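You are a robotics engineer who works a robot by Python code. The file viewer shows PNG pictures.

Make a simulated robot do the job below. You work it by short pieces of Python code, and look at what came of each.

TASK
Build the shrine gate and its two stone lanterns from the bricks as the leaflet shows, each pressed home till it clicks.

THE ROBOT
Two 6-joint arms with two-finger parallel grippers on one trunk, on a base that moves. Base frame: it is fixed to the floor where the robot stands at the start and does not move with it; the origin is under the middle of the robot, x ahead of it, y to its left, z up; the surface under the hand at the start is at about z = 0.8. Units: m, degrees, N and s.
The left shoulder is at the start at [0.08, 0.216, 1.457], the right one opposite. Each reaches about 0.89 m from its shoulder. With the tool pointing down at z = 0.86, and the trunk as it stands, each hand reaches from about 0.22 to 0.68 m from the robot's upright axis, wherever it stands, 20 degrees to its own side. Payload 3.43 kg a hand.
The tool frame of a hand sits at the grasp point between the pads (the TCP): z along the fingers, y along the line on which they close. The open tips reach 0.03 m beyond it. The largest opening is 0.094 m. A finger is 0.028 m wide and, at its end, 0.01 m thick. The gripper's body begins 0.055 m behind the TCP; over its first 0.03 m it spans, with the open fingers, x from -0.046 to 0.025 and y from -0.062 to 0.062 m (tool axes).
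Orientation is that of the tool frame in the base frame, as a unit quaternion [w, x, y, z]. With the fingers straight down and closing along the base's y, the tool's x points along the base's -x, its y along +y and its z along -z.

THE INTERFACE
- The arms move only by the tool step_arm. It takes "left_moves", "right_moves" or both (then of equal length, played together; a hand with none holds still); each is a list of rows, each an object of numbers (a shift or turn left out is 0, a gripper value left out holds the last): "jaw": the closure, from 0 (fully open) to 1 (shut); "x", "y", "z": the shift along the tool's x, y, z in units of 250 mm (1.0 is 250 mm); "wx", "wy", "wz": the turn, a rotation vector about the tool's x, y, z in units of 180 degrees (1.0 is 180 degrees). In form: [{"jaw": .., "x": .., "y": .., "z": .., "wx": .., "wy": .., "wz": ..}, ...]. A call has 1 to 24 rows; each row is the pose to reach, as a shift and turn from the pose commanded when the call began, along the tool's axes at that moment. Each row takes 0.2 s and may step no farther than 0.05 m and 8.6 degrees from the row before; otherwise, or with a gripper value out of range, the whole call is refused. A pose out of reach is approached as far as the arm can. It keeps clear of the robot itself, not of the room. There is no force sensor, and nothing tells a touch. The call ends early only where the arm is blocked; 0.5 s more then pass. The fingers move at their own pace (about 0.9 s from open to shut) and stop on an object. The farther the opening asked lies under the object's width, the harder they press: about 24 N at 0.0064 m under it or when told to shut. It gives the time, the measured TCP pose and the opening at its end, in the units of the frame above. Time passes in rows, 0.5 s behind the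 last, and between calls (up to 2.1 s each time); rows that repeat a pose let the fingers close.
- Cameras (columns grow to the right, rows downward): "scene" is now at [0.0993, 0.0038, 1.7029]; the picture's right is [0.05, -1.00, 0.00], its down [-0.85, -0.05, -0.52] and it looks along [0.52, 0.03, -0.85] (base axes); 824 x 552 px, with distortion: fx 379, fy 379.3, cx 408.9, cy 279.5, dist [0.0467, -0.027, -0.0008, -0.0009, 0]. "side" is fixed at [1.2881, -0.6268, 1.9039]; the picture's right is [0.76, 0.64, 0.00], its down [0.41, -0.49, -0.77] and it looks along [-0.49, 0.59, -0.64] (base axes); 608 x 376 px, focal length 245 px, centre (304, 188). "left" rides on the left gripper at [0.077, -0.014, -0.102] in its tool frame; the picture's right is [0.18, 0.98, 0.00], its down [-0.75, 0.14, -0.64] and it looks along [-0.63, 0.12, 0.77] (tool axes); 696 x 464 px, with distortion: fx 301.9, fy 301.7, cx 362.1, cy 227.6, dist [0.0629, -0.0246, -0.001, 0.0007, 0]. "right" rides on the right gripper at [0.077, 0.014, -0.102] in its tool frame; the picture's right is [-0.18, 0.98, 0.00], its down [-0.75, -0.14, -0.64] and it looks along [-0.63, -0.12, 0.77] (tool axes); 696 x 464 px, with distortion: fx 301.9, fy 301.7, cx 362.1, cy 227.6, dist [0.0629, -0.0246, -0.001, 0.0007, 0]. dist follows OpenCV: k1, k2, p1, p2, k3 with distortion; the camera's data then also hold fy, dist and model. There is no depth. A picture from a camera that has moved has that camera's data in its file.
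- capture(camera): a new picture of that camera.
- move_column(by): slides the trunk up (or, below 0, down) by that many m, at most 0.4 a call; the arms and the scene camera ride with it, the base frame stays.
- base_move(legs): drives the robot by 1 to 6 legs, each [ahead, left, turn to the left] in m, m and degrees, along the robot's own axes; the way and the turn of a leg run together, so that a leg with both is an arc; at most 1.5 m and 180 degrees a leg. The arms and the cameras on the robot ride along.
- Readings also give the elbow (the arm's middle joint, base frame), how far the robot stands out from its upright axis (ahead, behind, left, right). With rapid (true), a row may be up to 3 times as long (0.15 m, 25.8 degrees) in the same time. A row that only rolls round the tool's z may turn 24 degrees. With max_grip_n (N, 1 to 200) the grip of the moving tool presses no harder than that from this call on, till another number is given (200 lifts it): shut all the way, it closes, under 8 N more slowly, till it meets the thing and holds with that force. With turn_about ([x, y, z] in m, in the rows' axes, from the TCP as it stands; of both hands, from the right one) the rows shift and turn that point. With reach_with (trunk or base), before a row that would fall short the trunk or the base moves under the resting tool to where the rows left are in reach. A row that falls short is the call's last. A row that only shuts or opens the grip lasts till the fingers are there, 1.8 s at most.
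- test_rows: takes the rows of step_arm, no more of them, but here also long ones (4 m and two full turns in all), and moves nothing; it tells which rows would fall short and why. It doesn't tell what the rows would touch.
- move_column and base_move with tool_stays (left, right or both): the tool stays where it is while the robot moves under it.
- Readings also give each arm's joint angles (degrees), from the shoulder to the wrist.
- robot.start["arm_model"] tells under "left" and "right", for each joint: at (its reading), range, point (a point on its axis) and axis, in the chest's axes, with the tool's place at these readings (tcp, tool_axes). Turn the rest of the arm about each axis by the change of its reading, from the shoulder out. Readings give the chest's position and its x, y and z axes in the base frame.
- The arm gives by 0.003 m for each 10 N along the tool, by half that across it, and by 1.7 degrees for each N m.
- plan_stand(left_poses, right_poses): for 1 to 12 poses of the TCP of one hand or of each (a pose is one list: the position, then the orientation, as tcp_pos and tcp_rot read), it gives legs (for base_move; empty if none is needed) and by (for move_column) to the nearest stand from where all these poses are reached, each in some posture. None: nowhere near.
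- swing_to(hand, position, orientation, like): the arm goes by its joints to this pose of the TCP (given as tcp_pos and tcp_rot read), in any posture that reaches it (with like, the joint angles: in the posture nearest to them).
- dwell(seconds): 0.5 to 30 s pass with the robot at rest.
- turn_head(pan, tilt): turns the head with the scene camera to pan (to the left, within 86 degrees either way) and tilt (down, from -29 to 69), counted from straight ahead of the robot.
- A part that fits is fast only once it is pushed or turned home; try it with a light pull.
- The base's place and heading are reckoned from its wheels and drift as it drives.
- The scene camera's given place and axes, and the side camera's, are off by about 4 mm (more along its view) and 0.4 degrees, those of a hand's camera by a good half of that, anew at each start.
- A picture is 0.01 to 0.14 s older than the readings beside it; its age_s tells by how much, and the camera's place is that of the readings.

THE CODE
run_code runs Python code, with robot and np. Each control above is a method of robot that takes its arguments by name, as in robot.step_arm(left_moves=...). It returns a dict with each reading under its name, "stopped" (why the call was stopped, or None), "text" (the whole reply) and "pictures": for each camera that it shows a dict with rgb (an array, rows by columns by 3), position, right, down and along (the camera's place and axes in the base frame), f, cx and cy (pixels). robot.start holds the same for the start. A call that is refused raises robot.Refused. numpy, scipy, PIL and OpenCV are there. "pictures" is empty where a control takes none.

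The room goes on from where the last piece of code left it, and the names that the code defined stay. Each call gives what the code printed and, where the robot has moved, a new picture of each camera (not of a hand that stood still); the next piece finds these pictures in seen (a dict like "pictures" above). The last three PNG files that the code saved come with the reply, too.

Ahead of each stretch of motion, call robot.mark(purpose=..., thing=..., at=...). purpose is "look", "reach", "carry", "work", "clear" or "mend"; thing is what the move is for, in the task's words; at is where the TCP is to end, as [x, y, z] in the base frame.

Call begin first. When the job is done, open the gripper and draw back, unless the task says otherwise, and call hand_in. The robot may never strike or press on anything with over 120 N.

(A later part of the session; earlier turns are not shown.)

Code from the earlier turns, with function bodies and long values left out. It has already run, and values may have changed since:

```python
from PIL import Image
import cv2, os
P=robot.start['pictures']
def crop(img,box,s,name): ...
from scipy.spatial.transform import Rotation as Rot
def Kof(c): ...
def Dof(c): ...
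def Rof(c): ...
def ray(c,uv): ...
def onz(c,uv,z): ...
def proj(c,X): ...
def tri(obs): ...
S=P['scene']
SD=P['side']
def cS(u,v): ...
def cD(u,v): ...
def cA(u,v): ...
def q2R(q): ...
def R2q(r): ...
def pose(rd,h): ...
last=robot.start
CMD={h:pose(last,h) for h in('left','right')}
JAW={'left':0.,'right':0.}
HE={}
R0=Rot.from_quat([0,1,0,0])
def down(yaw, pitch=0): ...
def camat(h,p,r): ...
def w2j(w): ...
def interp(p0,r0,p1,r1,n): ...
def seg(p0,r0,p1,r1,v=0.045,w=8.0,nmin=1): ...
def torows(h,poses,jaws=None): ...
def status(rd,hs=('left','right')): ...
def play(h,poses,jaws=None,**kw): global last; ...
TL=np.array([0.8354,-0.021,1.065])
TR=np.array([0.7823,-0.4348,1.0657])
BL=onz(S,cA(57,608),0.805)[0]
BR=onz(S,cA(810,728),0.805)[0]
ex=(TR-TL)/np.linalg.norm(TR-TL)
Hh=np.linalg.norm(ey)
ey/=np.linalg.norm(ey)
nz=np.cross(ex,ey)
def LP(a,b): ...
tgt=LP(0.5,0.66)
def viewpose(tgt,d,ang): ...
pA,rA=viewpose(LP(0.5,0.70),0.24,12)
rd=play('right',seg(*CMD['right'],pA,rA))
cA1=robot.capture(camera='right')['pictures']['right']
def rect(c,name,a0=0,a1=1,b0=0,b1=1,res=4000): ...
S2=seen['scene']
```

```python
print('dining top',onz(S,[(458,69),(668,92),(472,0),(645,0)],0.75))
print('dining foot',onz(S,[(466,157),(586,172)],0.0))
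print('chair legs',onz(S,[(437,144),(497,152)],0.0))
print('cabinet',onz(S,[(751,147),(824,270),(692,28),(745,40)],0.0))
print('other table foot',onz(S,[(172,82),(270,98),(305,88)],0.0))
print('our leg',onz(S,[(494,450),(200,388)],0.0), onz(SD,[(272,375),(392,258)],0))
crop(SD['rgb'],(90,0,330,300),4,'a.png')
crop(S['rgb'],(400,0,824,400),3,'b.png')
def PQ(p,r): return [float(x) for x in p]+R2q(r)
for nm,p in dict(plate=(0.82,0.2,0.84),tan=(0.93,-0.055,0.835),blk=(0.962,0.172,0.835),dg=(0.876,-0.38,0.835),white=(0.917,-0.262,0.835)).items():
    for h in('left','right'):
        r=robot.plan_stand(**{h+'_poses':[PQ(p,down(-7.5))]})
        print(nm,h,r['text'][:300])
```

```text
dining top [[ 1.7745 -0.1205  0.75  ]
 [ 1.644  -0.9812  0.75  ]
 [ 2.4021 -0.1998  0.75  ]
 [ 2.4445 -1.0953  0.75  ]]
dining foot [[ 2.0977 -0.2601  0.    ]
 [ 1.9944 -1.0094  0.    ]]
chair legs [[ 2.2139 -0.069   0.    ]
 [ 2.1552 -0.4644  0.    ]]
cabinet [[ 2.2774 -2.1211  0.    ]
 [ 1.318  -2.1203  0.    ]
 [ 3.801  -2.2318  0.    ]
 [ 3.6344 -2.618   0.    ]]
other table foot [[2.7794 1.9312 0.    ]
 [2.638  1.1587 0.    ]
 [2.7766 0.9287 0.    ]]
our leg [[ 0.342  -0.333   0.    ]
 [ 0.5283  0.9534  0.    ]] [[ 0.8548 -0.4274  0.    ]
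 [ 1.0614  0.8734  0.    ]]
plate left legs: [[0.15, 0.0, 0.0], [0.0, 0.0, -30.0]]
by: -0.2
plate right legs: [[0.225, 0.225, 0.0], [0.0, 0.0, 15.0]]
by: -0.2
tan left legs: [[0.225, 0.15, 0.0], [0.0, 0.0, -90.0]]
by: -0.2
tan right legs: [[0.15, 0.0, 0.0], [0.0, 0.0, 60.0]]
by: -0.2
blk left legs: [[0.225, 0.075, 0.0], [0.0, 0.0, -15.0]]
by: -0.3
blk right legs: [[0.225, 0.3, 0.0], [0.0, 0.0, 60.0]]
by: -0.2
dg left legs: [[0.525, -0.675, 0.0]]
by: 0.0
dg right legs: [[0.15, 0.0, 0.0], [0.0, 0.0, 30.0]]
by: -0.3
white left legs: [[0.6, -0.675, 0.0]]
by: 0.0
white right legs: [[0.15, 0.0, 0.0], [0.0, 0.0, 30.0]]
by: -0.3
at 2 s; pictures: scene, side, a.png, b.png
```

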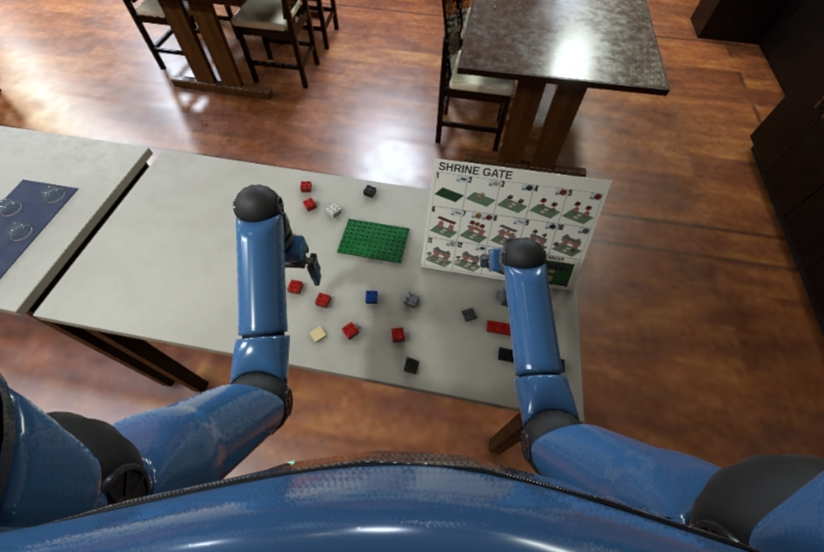

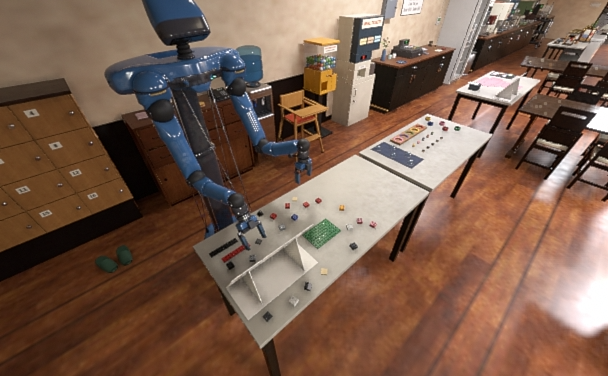

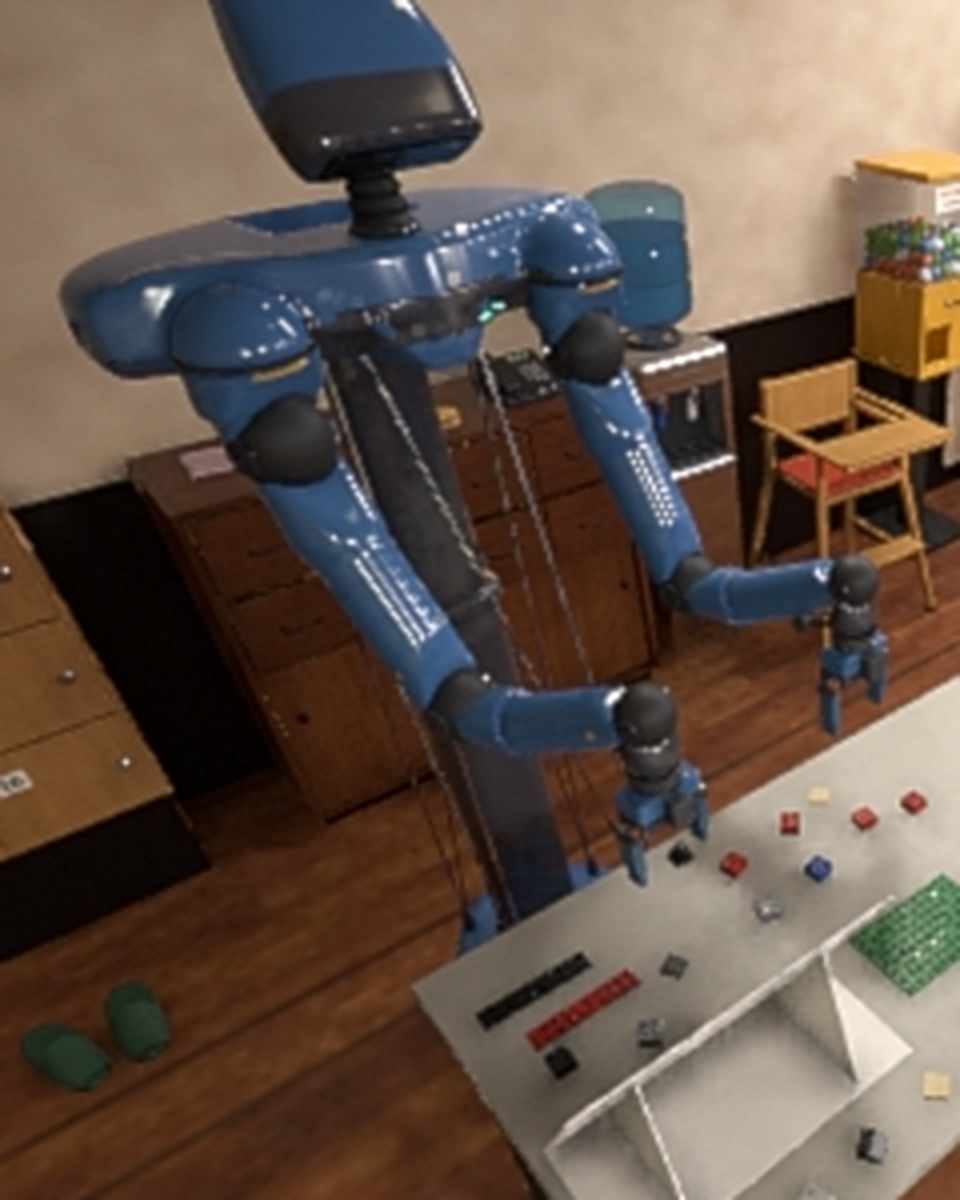

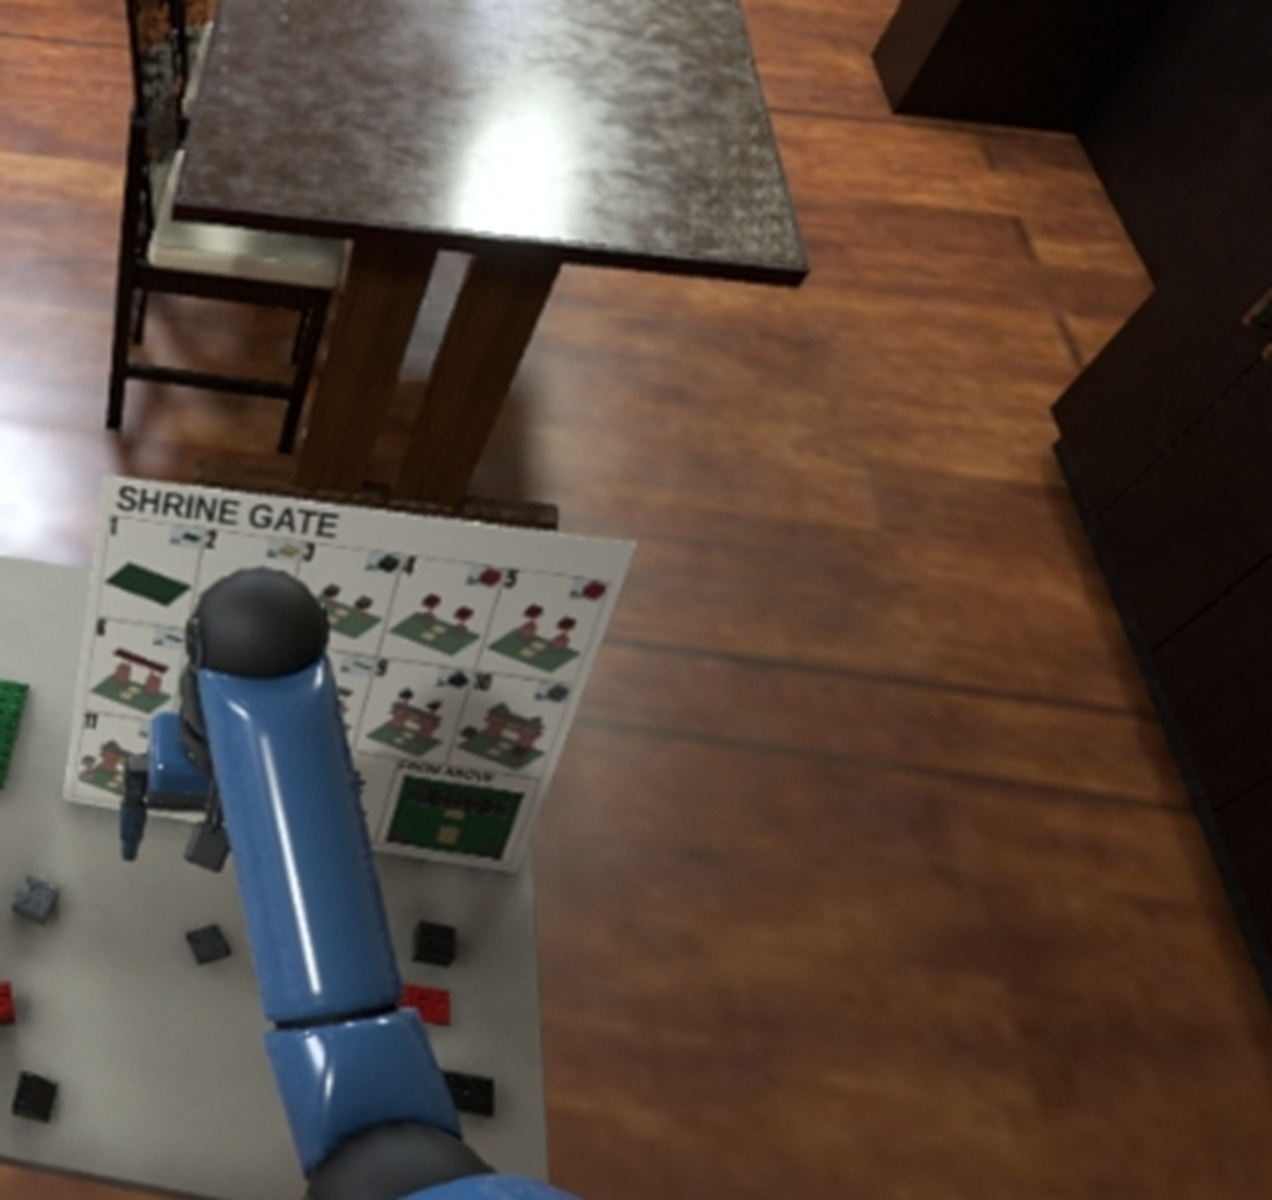

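```python
TH=np.radians(-7.5);U=np.array([np.cos(TH),np.sin(TH),0]);V=np.array([-np.sin(TH),np.cos(TH),0]);Z=np.array([0,0,1.])
def W(u,v,z): return U*u+V*v+Z*z
def uvz(p): p=np.array(p);return np.stack([p@U,p@V,p@Z],-1)
def top(c,u0,u1,v0,v1,z,res,name,grid=0.1,gain=1.0):
    us=np.arange(u1,u0,-1/res);vs=np.arange(v1,v0,-1/res)
    vv,uu=np.meshgrid(vs,us);X=uu[...,None]*U+vv[...,None]*V+Z*z
    uv=proj(c,X).reshape(len(us),len(vs),2).astype(np.float32)
    im=cv2.remap(c['rgb'],uv[...,0],uv[...,1],cv2.INTER_CUBIC)
    if gain!=1: im=(255*(im/255.)**(1/gain)).astype(np.uint8)
    if grid:
        for u in np.arange(np.ceil(u0/grid)*grid,u1,grid):
            y=int((u1-u)*res);cv2.line(im,(0,y),(12,y),(255,255,0),1);cv2.putText(im,'%.2f'%u,(14,y+4),0,0.4,(255,255,0))
            for v in np.arange(np.ceil(v0/grid)*grid,v1,grid): cv2.circle(im,(int((v1-v)*res),y),1,(0,255,255),-1)
        for v in np.arange(np.ceil(v0/grid)*grid,v1,grid):
            x=int((v1-v)*res);cv2.line(im,(x,0),(x,12),(255,255,0),1);cv2.putText(im,'%.2f'%v,(x-15,24),0,0.4,(255,255,0))
    if name: Image.fromarray(im).save(name)
    return im
top(SD,-0.8,1.8,-1.6,1.0,0,400,'a.png',0.2)
top(SD,0.3,1.05,-0.4,0.65,0.81,1300,'b.png')
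top(S2,0.3,1.05,-0.4,0.65,0.81,1300,'c.png')
for uv in[(185,100),(220,212),(232,215),(207,212),(238,215),(212,92)]:
    d=ray(SD,uv)[0];print(uv,SD['position']+d*(0-SD['position'][1])/d[1])
```

```text
(185, 100) [-0.1267  0.      1.3934]
(220, 212) [-0.1257  0.      0.4896]
(232, 215) [0.0572 0.     0.5778]
(207, 212) [-0.386   0.      0.3189]
(238, 215) [0.144  0.     0.6362]
(212, 92) [0.1854 0.     1.5055]
at 2 s; pictures: a.png, b.png, c.png
```

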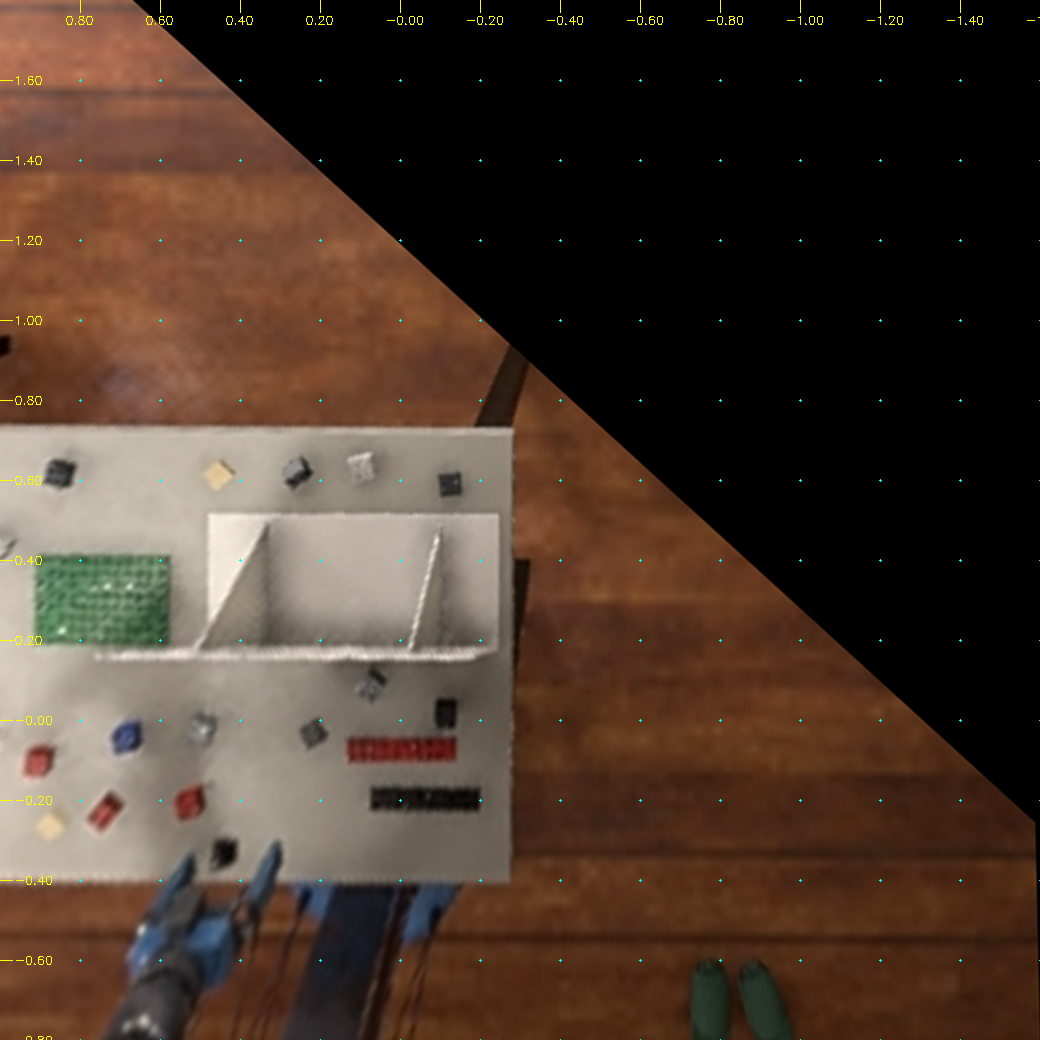

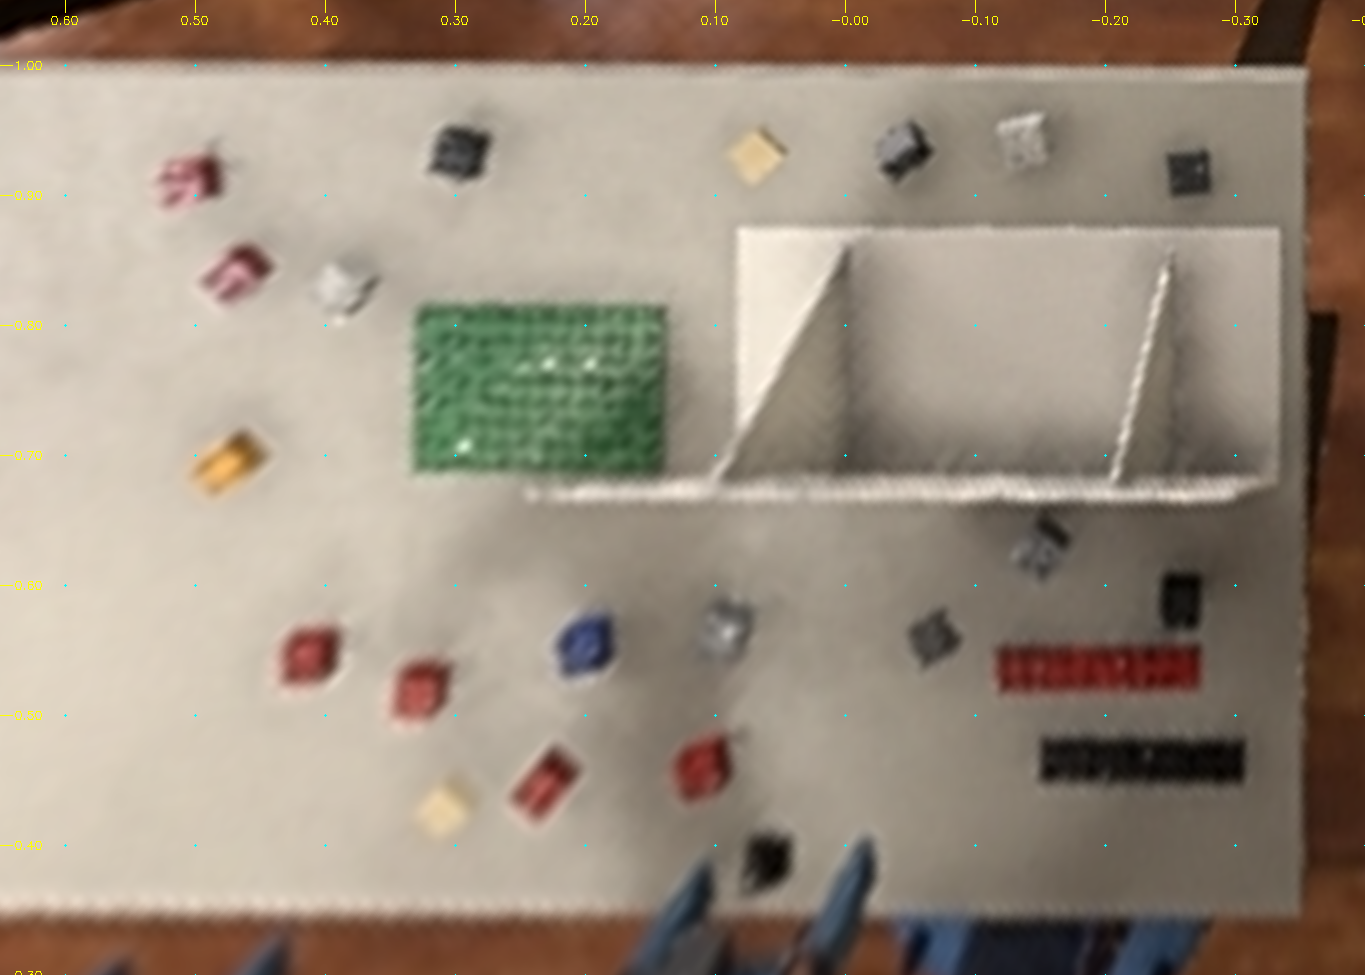

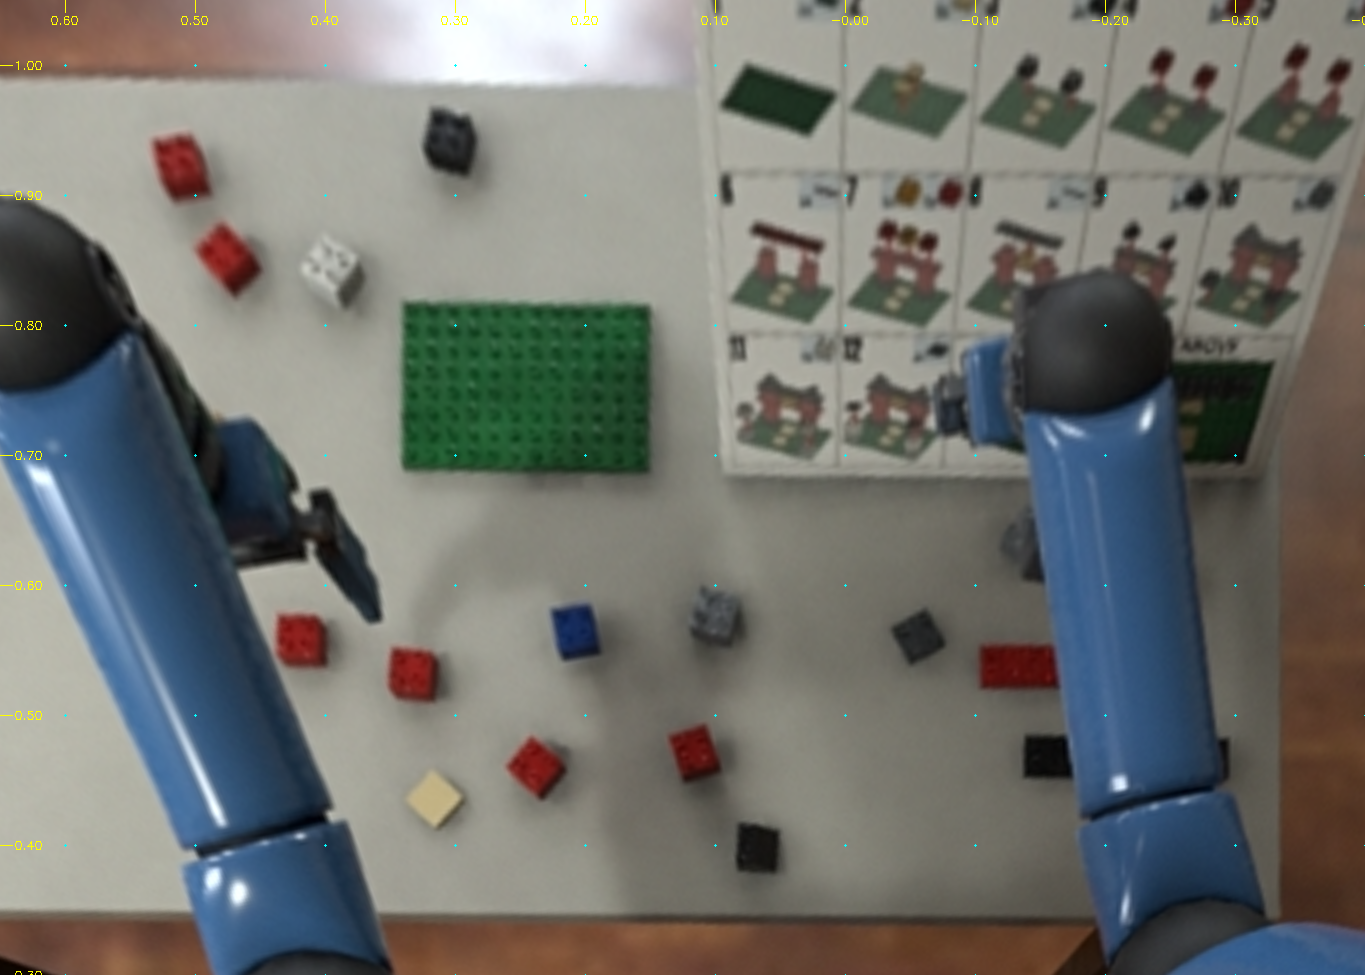

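```python
for nm,c,r_ in[('A',cA1,rd),('seen',seen['right'],rd),('start',P['right'],robot.start)]:
    p,r=pose(r_,'right');print(nm,c['position'],r.inv().apply(c['position']-p),np.degrees((HE['right'][1].inv()*r.inv()*Rot.from_matrix(Rof(c))).as_rotvec()))
for i in range(3):
    x=robot.capture(camera='left');c=x['pictures']['left'];print({k:v for k,v in x.items() if k not in('pictures',)} if i==0 else '',c['position'],c['along'],c['rgb'][200,100:103].tolist())
AM=robot.start['arm_model']
def fk(h,q):
    m=AM[h];T=np.eye(4);pts=[]
    for i in range(7):
        a=np.array(m['axis'][i]);p=np.array(m['point'][i])
        pts.append(T[:3,:3]@p+T[:3,3])
        if np.linalg.norm(a)>0:
            Rm=Rot.from_rotvec(a/np.linalg.norm(a)*np.radians(q[i]-m['at'][i])).as_matrix()
            Ti=np.eye(4);Ti[:3,:3]=Rm;Ti[:3,3]=p-Rm@p;T=T@Ti
    return T[:3,:3]@np.array(m['tcp'])+T[:3,3],Rot.from_matrix(T[:3,:3]@np.array(m['tool_axes']).T),np.array(pts)
p,r,pts=fk('right',rd['right_joint angles']);print(p+rd['chest position'],rd['right_tcp_pos'])
from scipy.optimize import least_squares
def ik(h,p,r,stand=None,q0=None):
    # stand: x,y,heading,chest z
    if stand is None: stand=(*last['robot x, y, heading'],last['chest position'][2])
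    Rb=Rot.from_euler('z',stand[2],degrees=True);o=np.array([stand[0],stand[1],stand[3]])
    pl=Rb.inv().apply(p-o);rl=Rb.inv()*r
    idx=[0,1,3,4,5,6];rg=np.array(AM[h]['range'])[idx]
    if q0 is None:
        s=1 if h=='left' else -1
        az=np.degrees(np.arctan2(pl[1]-s*0.2156,pl[0]-0.08));xa=-rl.as_matrix()[:,0];yw=np.degrees(np.arctan2(xa[1],xa[0]))
        d=(yw-az+180)%360-180
        q0=[s*az,20,0,60,0,-80,s*d]
    def f(x):
        q=np.zeros(7);q[idx]=x;pp,rr,_=fk(h,q);return np.r_[(pp-pl)*1000,np.degrees((rr*rl.inv()).as_rotvec())*3]
    o_=least_squares(f,np.clip(np.array(q0,float)[idx],rg[:,0]+.1,rg[:,1]-.1),bounds=(rg[:,0],rg[:,1]),xtol=1e-6,ftol=1e-6,max_nfev=40)
    q=np.zeros(7);q[idx]=o_.x
    return q.round(1),round(float(np.linalg.norm(o_.fun)),1),Rb.apply(fk(h,q)[2])+o
def ST(u,v,hd,z): p=W(u,v,0);return (p[0],p[1],hd-7.5,z)
for zc in(1.457,1.40):
  st=ST(1.25,0.30,180,zc);print('chest',zc)
  for h,u,v,z in[('left',.93,.067,.83),('left',.93,.067,.92),('left',.935,-.044,.83),('left',.918,-.264,.83),('left',.72,.24,.84),('left',.72,.24,.92),('left',.93,.30,.83),('right',.783,.29,.84),('right',.783,.19,.86),('right',.783,.19,.95),('right',.915,.51,.83),('right',.915,.51,.92),('right',.56,.415,.83)]:
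    q,e,pts=ik(h,W(u,v,z),down(172.5),st);print(h,u,v,z,q,e,'elbow',uvz(pts[3]).round(2))
```

```text
A [ 0.4999 -0.1882  0.9985] [ 0.077   0.0134 -0.1024] [-0.027  -0.002   0.0294]
seen [ 0.4999 -0.1882  0.9985] [ 0.077   0.0134 -0.1024] [-0.027  -0.002   0.0294]
start [ 0.4593 -0.0901  1.1152] [ 0.0758  0.0131 -0.1018] [-0.  0. -0.]
{'stopped': None, 'text': 'taken', 'taken': ''} [0.4461 0.2645 1.1157] [ 0.6318  0.1202 -0.7658] [[199, 192, 179], [202, 195, 183], [200, 193, 182]]
 [0.4461 0.2645 1.1157] [ 0.6318  0.1202 -0.7658] [[186, 177, 166], [188, 180, 169], [184, 177, 166]]
 [0.4461 0.2645 1.1157] [ 0.6318  0.1202 -0.7658] [[175, 167, 155], [179, 171, 160], [177, 169, 159]]
[ 0.6195 -0.2039  0.9577] [0.6205, -0.2031, 0.9559]
chest 1.457
left 0.93 0.067 0.83 [  4.1 -17.3   0.  102.1   0.  -84.9  -4.1] 0.0 elbow [1.24 0.09 1.1 ]
left 0.93 0.067 0.92 [   4.1  -18.2    0.   119.1    0.  -100.9   -4.1] 0.0 elbow [1.25 0.09 1.1 ]
left 0.935 -0.044 0.83 [ 28.6 -13.1   0.   98.7  -0.  -85.7 -28.6] 0.0 elbow [1.21 0.11 1.1 ]
left 0.918 -0.264 0.83 [ 54.1  13.4   0.   69.   -0.  -82.5 -54.1] 0.0 elbow [ 1.1  -0.01  1.11]
left 0.72 0.24 0.84 [-19.1  21.9   0.   58.4   0.  -80.3  19.1] 0.0 elbow [1.01 0.14 1.13]
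left 0.72 0.24 0.92 [-19.1  19.6   0.   76.4   0.  -96.   19.1] 0.0 elbow [1.02 0.14 1.13]
left 0.93 0.3 0.83 [-41.9  -4.5   0.   90.7   0.  -86.2  41.9] 0.0 elbow [1.16 0.09 1.09]
right 0.783 0.29 0.84 [-30.2  16.3   0.   66.8   0.  -83.1  30.2] 0.0 elbow [1.05 0.45 1.12]
right 0.783 0.19 0.86 [-40.1  27.1   0.   53.8   0.  -80.9  40.1] 0.0 elbow [1.02 0.39 1.15]
right 0.783 0.19 0.95 [-40.1  25.    0.   73.6   0.  -98.6  40.1] 0.0 elbow [1.03 0.4  1.14]
right 0.915 0.51 0.83 [ -1.3 -15.    0.  100.4   0.  -85.4   1.3] 0.0 elbow [1.23 0.52 1.1 ]
right 0.915 0.51 0.92 [  -1.3  -15.8    0.   117.2    0.  -101.4    1.3] 0.0 elbow [1.23 0.52 1.1 ]
right 0.56 0.415 0.83 [ -9.4  48.    0.   12.5   0.  -50.3   9.4] 48.1 elbow [0.88 0.47 1.24]
chest 1.4
left 0.93 0.067 0.83 [  4.1 -18.3   0.  113.2   0.  -94.9  -4.1] 0.0 elbow [1.25 0.09 1.04]
left 0.93 0.067 0.92 [   4.1  -16.6    0.   128.2    0.  -111.6   -4.1] 0.0 elbow [1.24 0.09 1.04]
left 0.935 -0.044 0.83 [ 28.6 -14.    0.  109.8  -0.  -95.8 -28.6] 0.0 elbow [1.22 0.11 1.04]
left 0.918 -0.264 0.83 [ 54.1  11.9   0.   81.5  -0.  -93.4 -54.1] 0.0 elbow [ 1.11 -0.01  1.05]
left 0.72 0.24 0.84 [-19.1  19.8   0.   71.9   0.  -91.8  19.1] 0.0 elbow [1.02 0.14 1.07]
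left 0.72 0.24 0.92 [ -19.1   20.4    0.    85.5    0.  -105.9   19.1] 0.0 elbow [1.02 0.14 1.07]
left 0.93 0.3 0.83 [-41.9  -5.3   0.  101.8   0.  -96.5  41.9] 0.0 elbow [1.17 0.09 1.04]
right 0.783 0.29 0.84 [-30.2  14.9   0.   79.2   0.  -94.   30.2] 0.0 elbow [1.06 0.45 1.06]
right 0.783 0.19 0.86 [-40.1  25.1   0.   67.5   0.  -92.6  40.1] 0.0 elbow [1.03 0.4  1.09]
right 0.783 0.19 0.95 [ -40.1   26.1    0.    82.     0.  -108.2   40.1] 0.0 elbow [1.02 0.39 1.09]
right 0.915 0.51 0.83 [ -1.3 -16.    0.  111.4   0.  -95.5   1.3] 0.0 elbow [1.23 0.52 1.04]
right 0.915 0.51 0.92 [  -1.3  -14.2    0.   126.3    0.  -112.1    1.3] 0.0 elbow [1.22 0.52 1.04]
right 0.56 0.415 0.83 [ -9.4  52.7   0.   12.5   0.  -59.6   9.4] 24.4 elbow [0.86 0.47 1.21]
at 2 s; pictures: none, as the robot has not moved
```

```python
from scipy.interpolate import PchipInterpolator
from scipy.spatial.transform import Slerp
def path(h,wps,v=0.042,w=7.5,nmin=2,rad=0.04,start=None,ease=True):
    """rounded path through waypoints [(p,r),...] from the commanded pose"""
    pts=[start or CMD[h]]+list(wps)
    Pp=[np.array(p,float) for p,_ in pts];Rr=[r for _,r in pts]
    n=len(Pp);ss=np.linspace(0,n-1,200*(n-1)+1)
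    X=np.stack([np.interp(ss,np.arange(n),[p[k] for p in Pp]) for k in range(3)],1)
    for i in range(1,n-1):
        la=np.linalg.norm(Pp[i]-Pp[i-1]);lb=np.linalg.norm(Pp[i+1]-Pp[i])
        if la<1e-6 or lb<1e-6: continue
        a=min(rad/la,.5);b=min(rad/lb,.5);m=(ss>=i-a)&(ss<=i+b);t=((ss[m]-(i-a))/(a+b))[:,None]
        A=Pp[i]+(Pp[i-1]-Pp[i])*a;B=Pp[i]+(Pp[i+1]-Pp[i])*b
        X[m]=(1-t)**2*A+2*t*(1-t)*Pp[i]+t*t*B
    Rs=Slerp(np.arange(n),Rot.concatenate(Rr))(ss)
    ds=np.maximum(np.linalg.norm(np.diff(X,axis=0),axis=1)/v,np.degrees((Rs[:-1].inv()*Rs[1:]).magnitude())/w)+1e-9
    cs=np.r_[0,np.cumsum(ds)];T=cs[-1]
    N=max(nmin,int(np.ceil(T+(1 if ease else 0))))
    wt=np.ones(N)
    if ease and N>=3: wt[0]=wt[-1]=0.5
    tt=np.cumsum(wt)/wt.sum()*T
    sq=np.clip(np.interp(tt,cs,ss),0,n-1);sq[-1]=n-1
    sl=Slerp(np.arange(n),Rot.concatenate(Rr))
    return [(np.array([np.interp(s,ss,X[:,k]) for k in range(3)]),sl(s)) for s in sq]
def play2(pl,pr,jl=None,jr=None,**kw):
    global last
    n=max(len(pl),len(pr));pl=pl+[pl[-1]]*(n-len(pl));pr=pr+[pr[-1]]*(n-len(pr))
    ex_=lambda j:(j+[j[-1]]*(n-len(j))) if isinstance(j,list) else [j]*n
    jl=ex_(jl);jr=ex_(jr)
    for i in range(0,n,24):
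        s=slice(i,i+24)
        last=robot.step_arm(left_moves=torows('left',pl[s],jl[s]),right_moves=torows('right',pr[s],jr[s]),**kw)
        CMD['left']=pl[s][-1];CMD['right']=pr[s][-1]
        if last['stopped']: print('STOP',last['text']);break
    return last
def go(h,wps,jaw=None,**kw):
    ps=path(h,wps,**kw);return play(h,ps,None if jaw is None else [jaw]*len(ps))
def cap(cam,n=3):
    cs=[robot.capture(camera=cam)['pictures'][cam] for i in range(n)]
    c=dict(cs[-1]);ims=[x['rgb'].astype(np.float32) for x in cs];m=np.mean([i.mean() for i in ims])
    c['rgb']=np.clip(np.mean([i*m/i.mean() for i in ims],0),0,255).astype(np.uint8);return c
LOG=[]
def look(h,tag,n=3):
    c=cap(h,n);c['hand']=h;c['tag']=tag;c['tcp']=pose(last,h);c['cmd']=CMD[h];c['w']=last[h+'_grip_width'];LOG.append(c);return c
def dn(yawT,pitch=0): return down(yawT-7.5,pitch)
pl=W(.437,.317,.905);pr=W(.588,-.255,.905)
robot.mark(purpose='reach',thing='tan tile and black brick',at=pl.tolist())
rd=play2(path('left',[(pl,dn(45))]),path('right',[(pr,dn(0))]),w2j(0.06),w2j(0.06));status(rd)
l1=look('left','tileA hover');r1=look('right','black hover')
```

```text
left tcp [0.4741 0.2573 0.9053] err mm [-0.5  0.1  0.3] rot err [ 0.07  0.15 -0.05] w 0.0603 j [5.9, 6.5, 0.0, 91.9, -0.1, -98.7, 31.4]
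right tcp [ 0.5496 -0.3292  0.9056] err mm [-0.1  0.4  0.6] rot err [ 0.11 -0.01 -0.07] w 0.0598 j [13.8, 20.9, 0.0, 71.9, 0.2, -92.9, -6.1]
stopped None clock 3.3 base [0.0021, 0.0001, -0.1] chest [-0.0002, 0.0004, 1.4567]
at 3 s; pictures: scene, right, left, side
```

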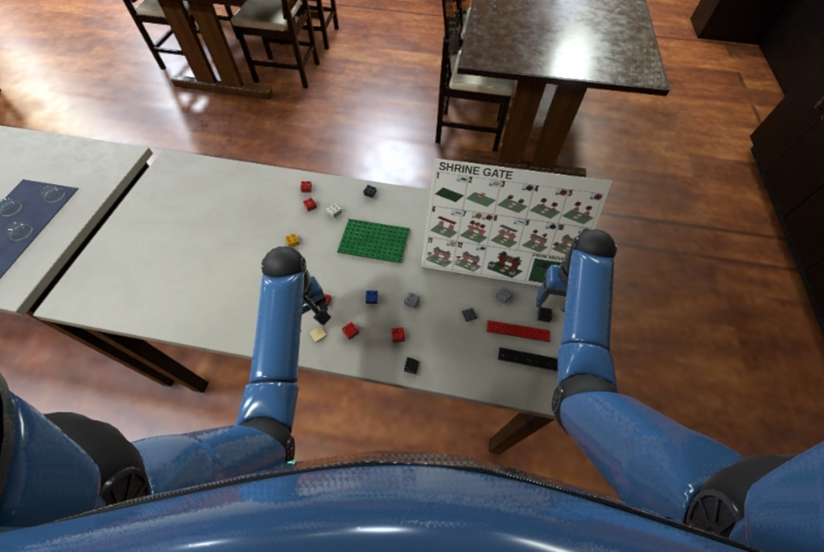

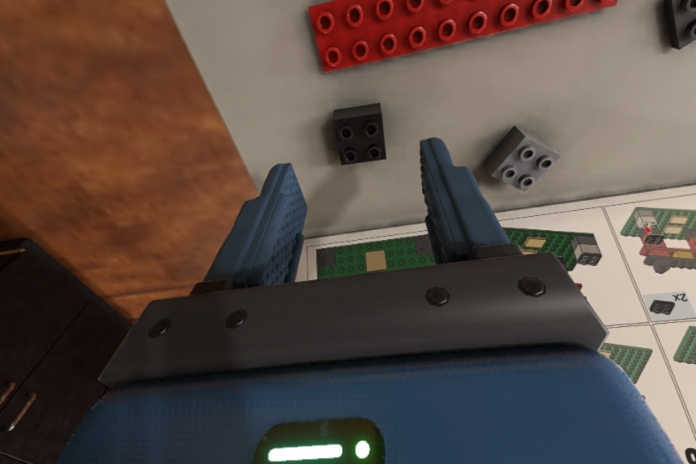

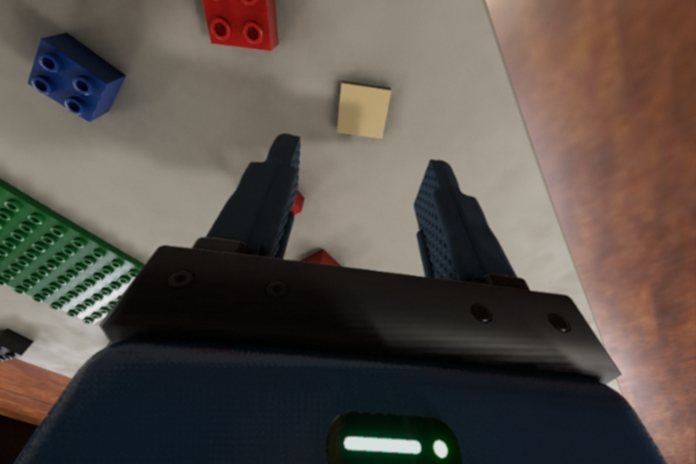

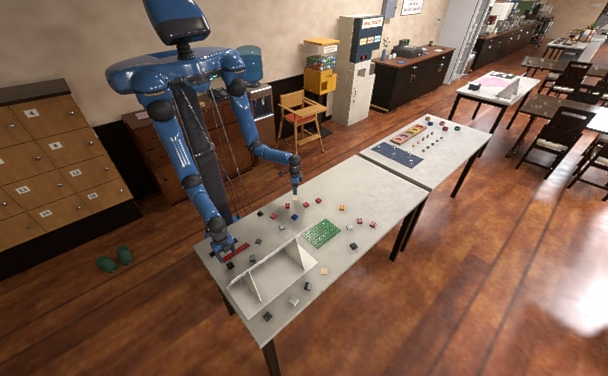

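```python
def zoom(c,box,s,name,gain=1.0,pts=None,lines=None):
    x0,y0,x1,y1=box
    im=c['rgb'][y0:y1,x0:x1]
    if gain!=1: im=(255*(im/255.)**(1/gain)).astype(np.uint8)
    im=cv2.resize(im,None,fx=s,fy=s,interpolation=cv2.INTER_CUBIC)
    f=lambda uv:((np.array(uv,float).reshape(-1,2)-[x0,y0]+.5)*s-.5)
    if lines is not None:
        for l in lines: cv2.polylines(im,[np.round(f(l)*8).astype(np.int32)],False,(0,255,255),1,cv2.LINE_AA,3)
    if pts is not None and len(pts):
        for p in f(pts): cv2.circle(im,(int(round(p[0]*8)),int(round(p[1]*8))),12,(255,255,0),-1,cv2.LINE_AA,3)
    if name: Image.fromarray(im).save(name)
    return im
zoom(r1,(295,0,575,200),5,'a.png',1.5)
zoom(l1,(10,0,410,150),4,'b.png',1.3)
for h,c in(('left',l1),('right',r1)):
    p,r=c['cmd'];print(h,r.inv().apply(c['position']-p),np.degrees((HE[h][1].inv()*r.inv()*Rot.from_matrix(Rof(c))).as_rotvec()))
    p,r=c['tcp'];print(h,r.inv().apply(c['position']-p),np.degrees((HE[h][1].inv()*r.inv()*Rot.from_matrix(Rof(c))).as_rotvec()))
```

```text
left [ 0.0765 -0.0152 -0.1025] [0.3085 0.0054 0.3458]
left [ 0.0762 -0.0154 -0.1021] [ 0.2649 -0.0821  0.2071]
right [ 0.0768  0.0147 -0.1016] [-0.1409  0.0132  0.1267]
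right [ 0.0767  0.0144 -0.101 ] [-0.1693 -0.0289  0.004 ]
at 3 s; pictures: a.png, b.png
```

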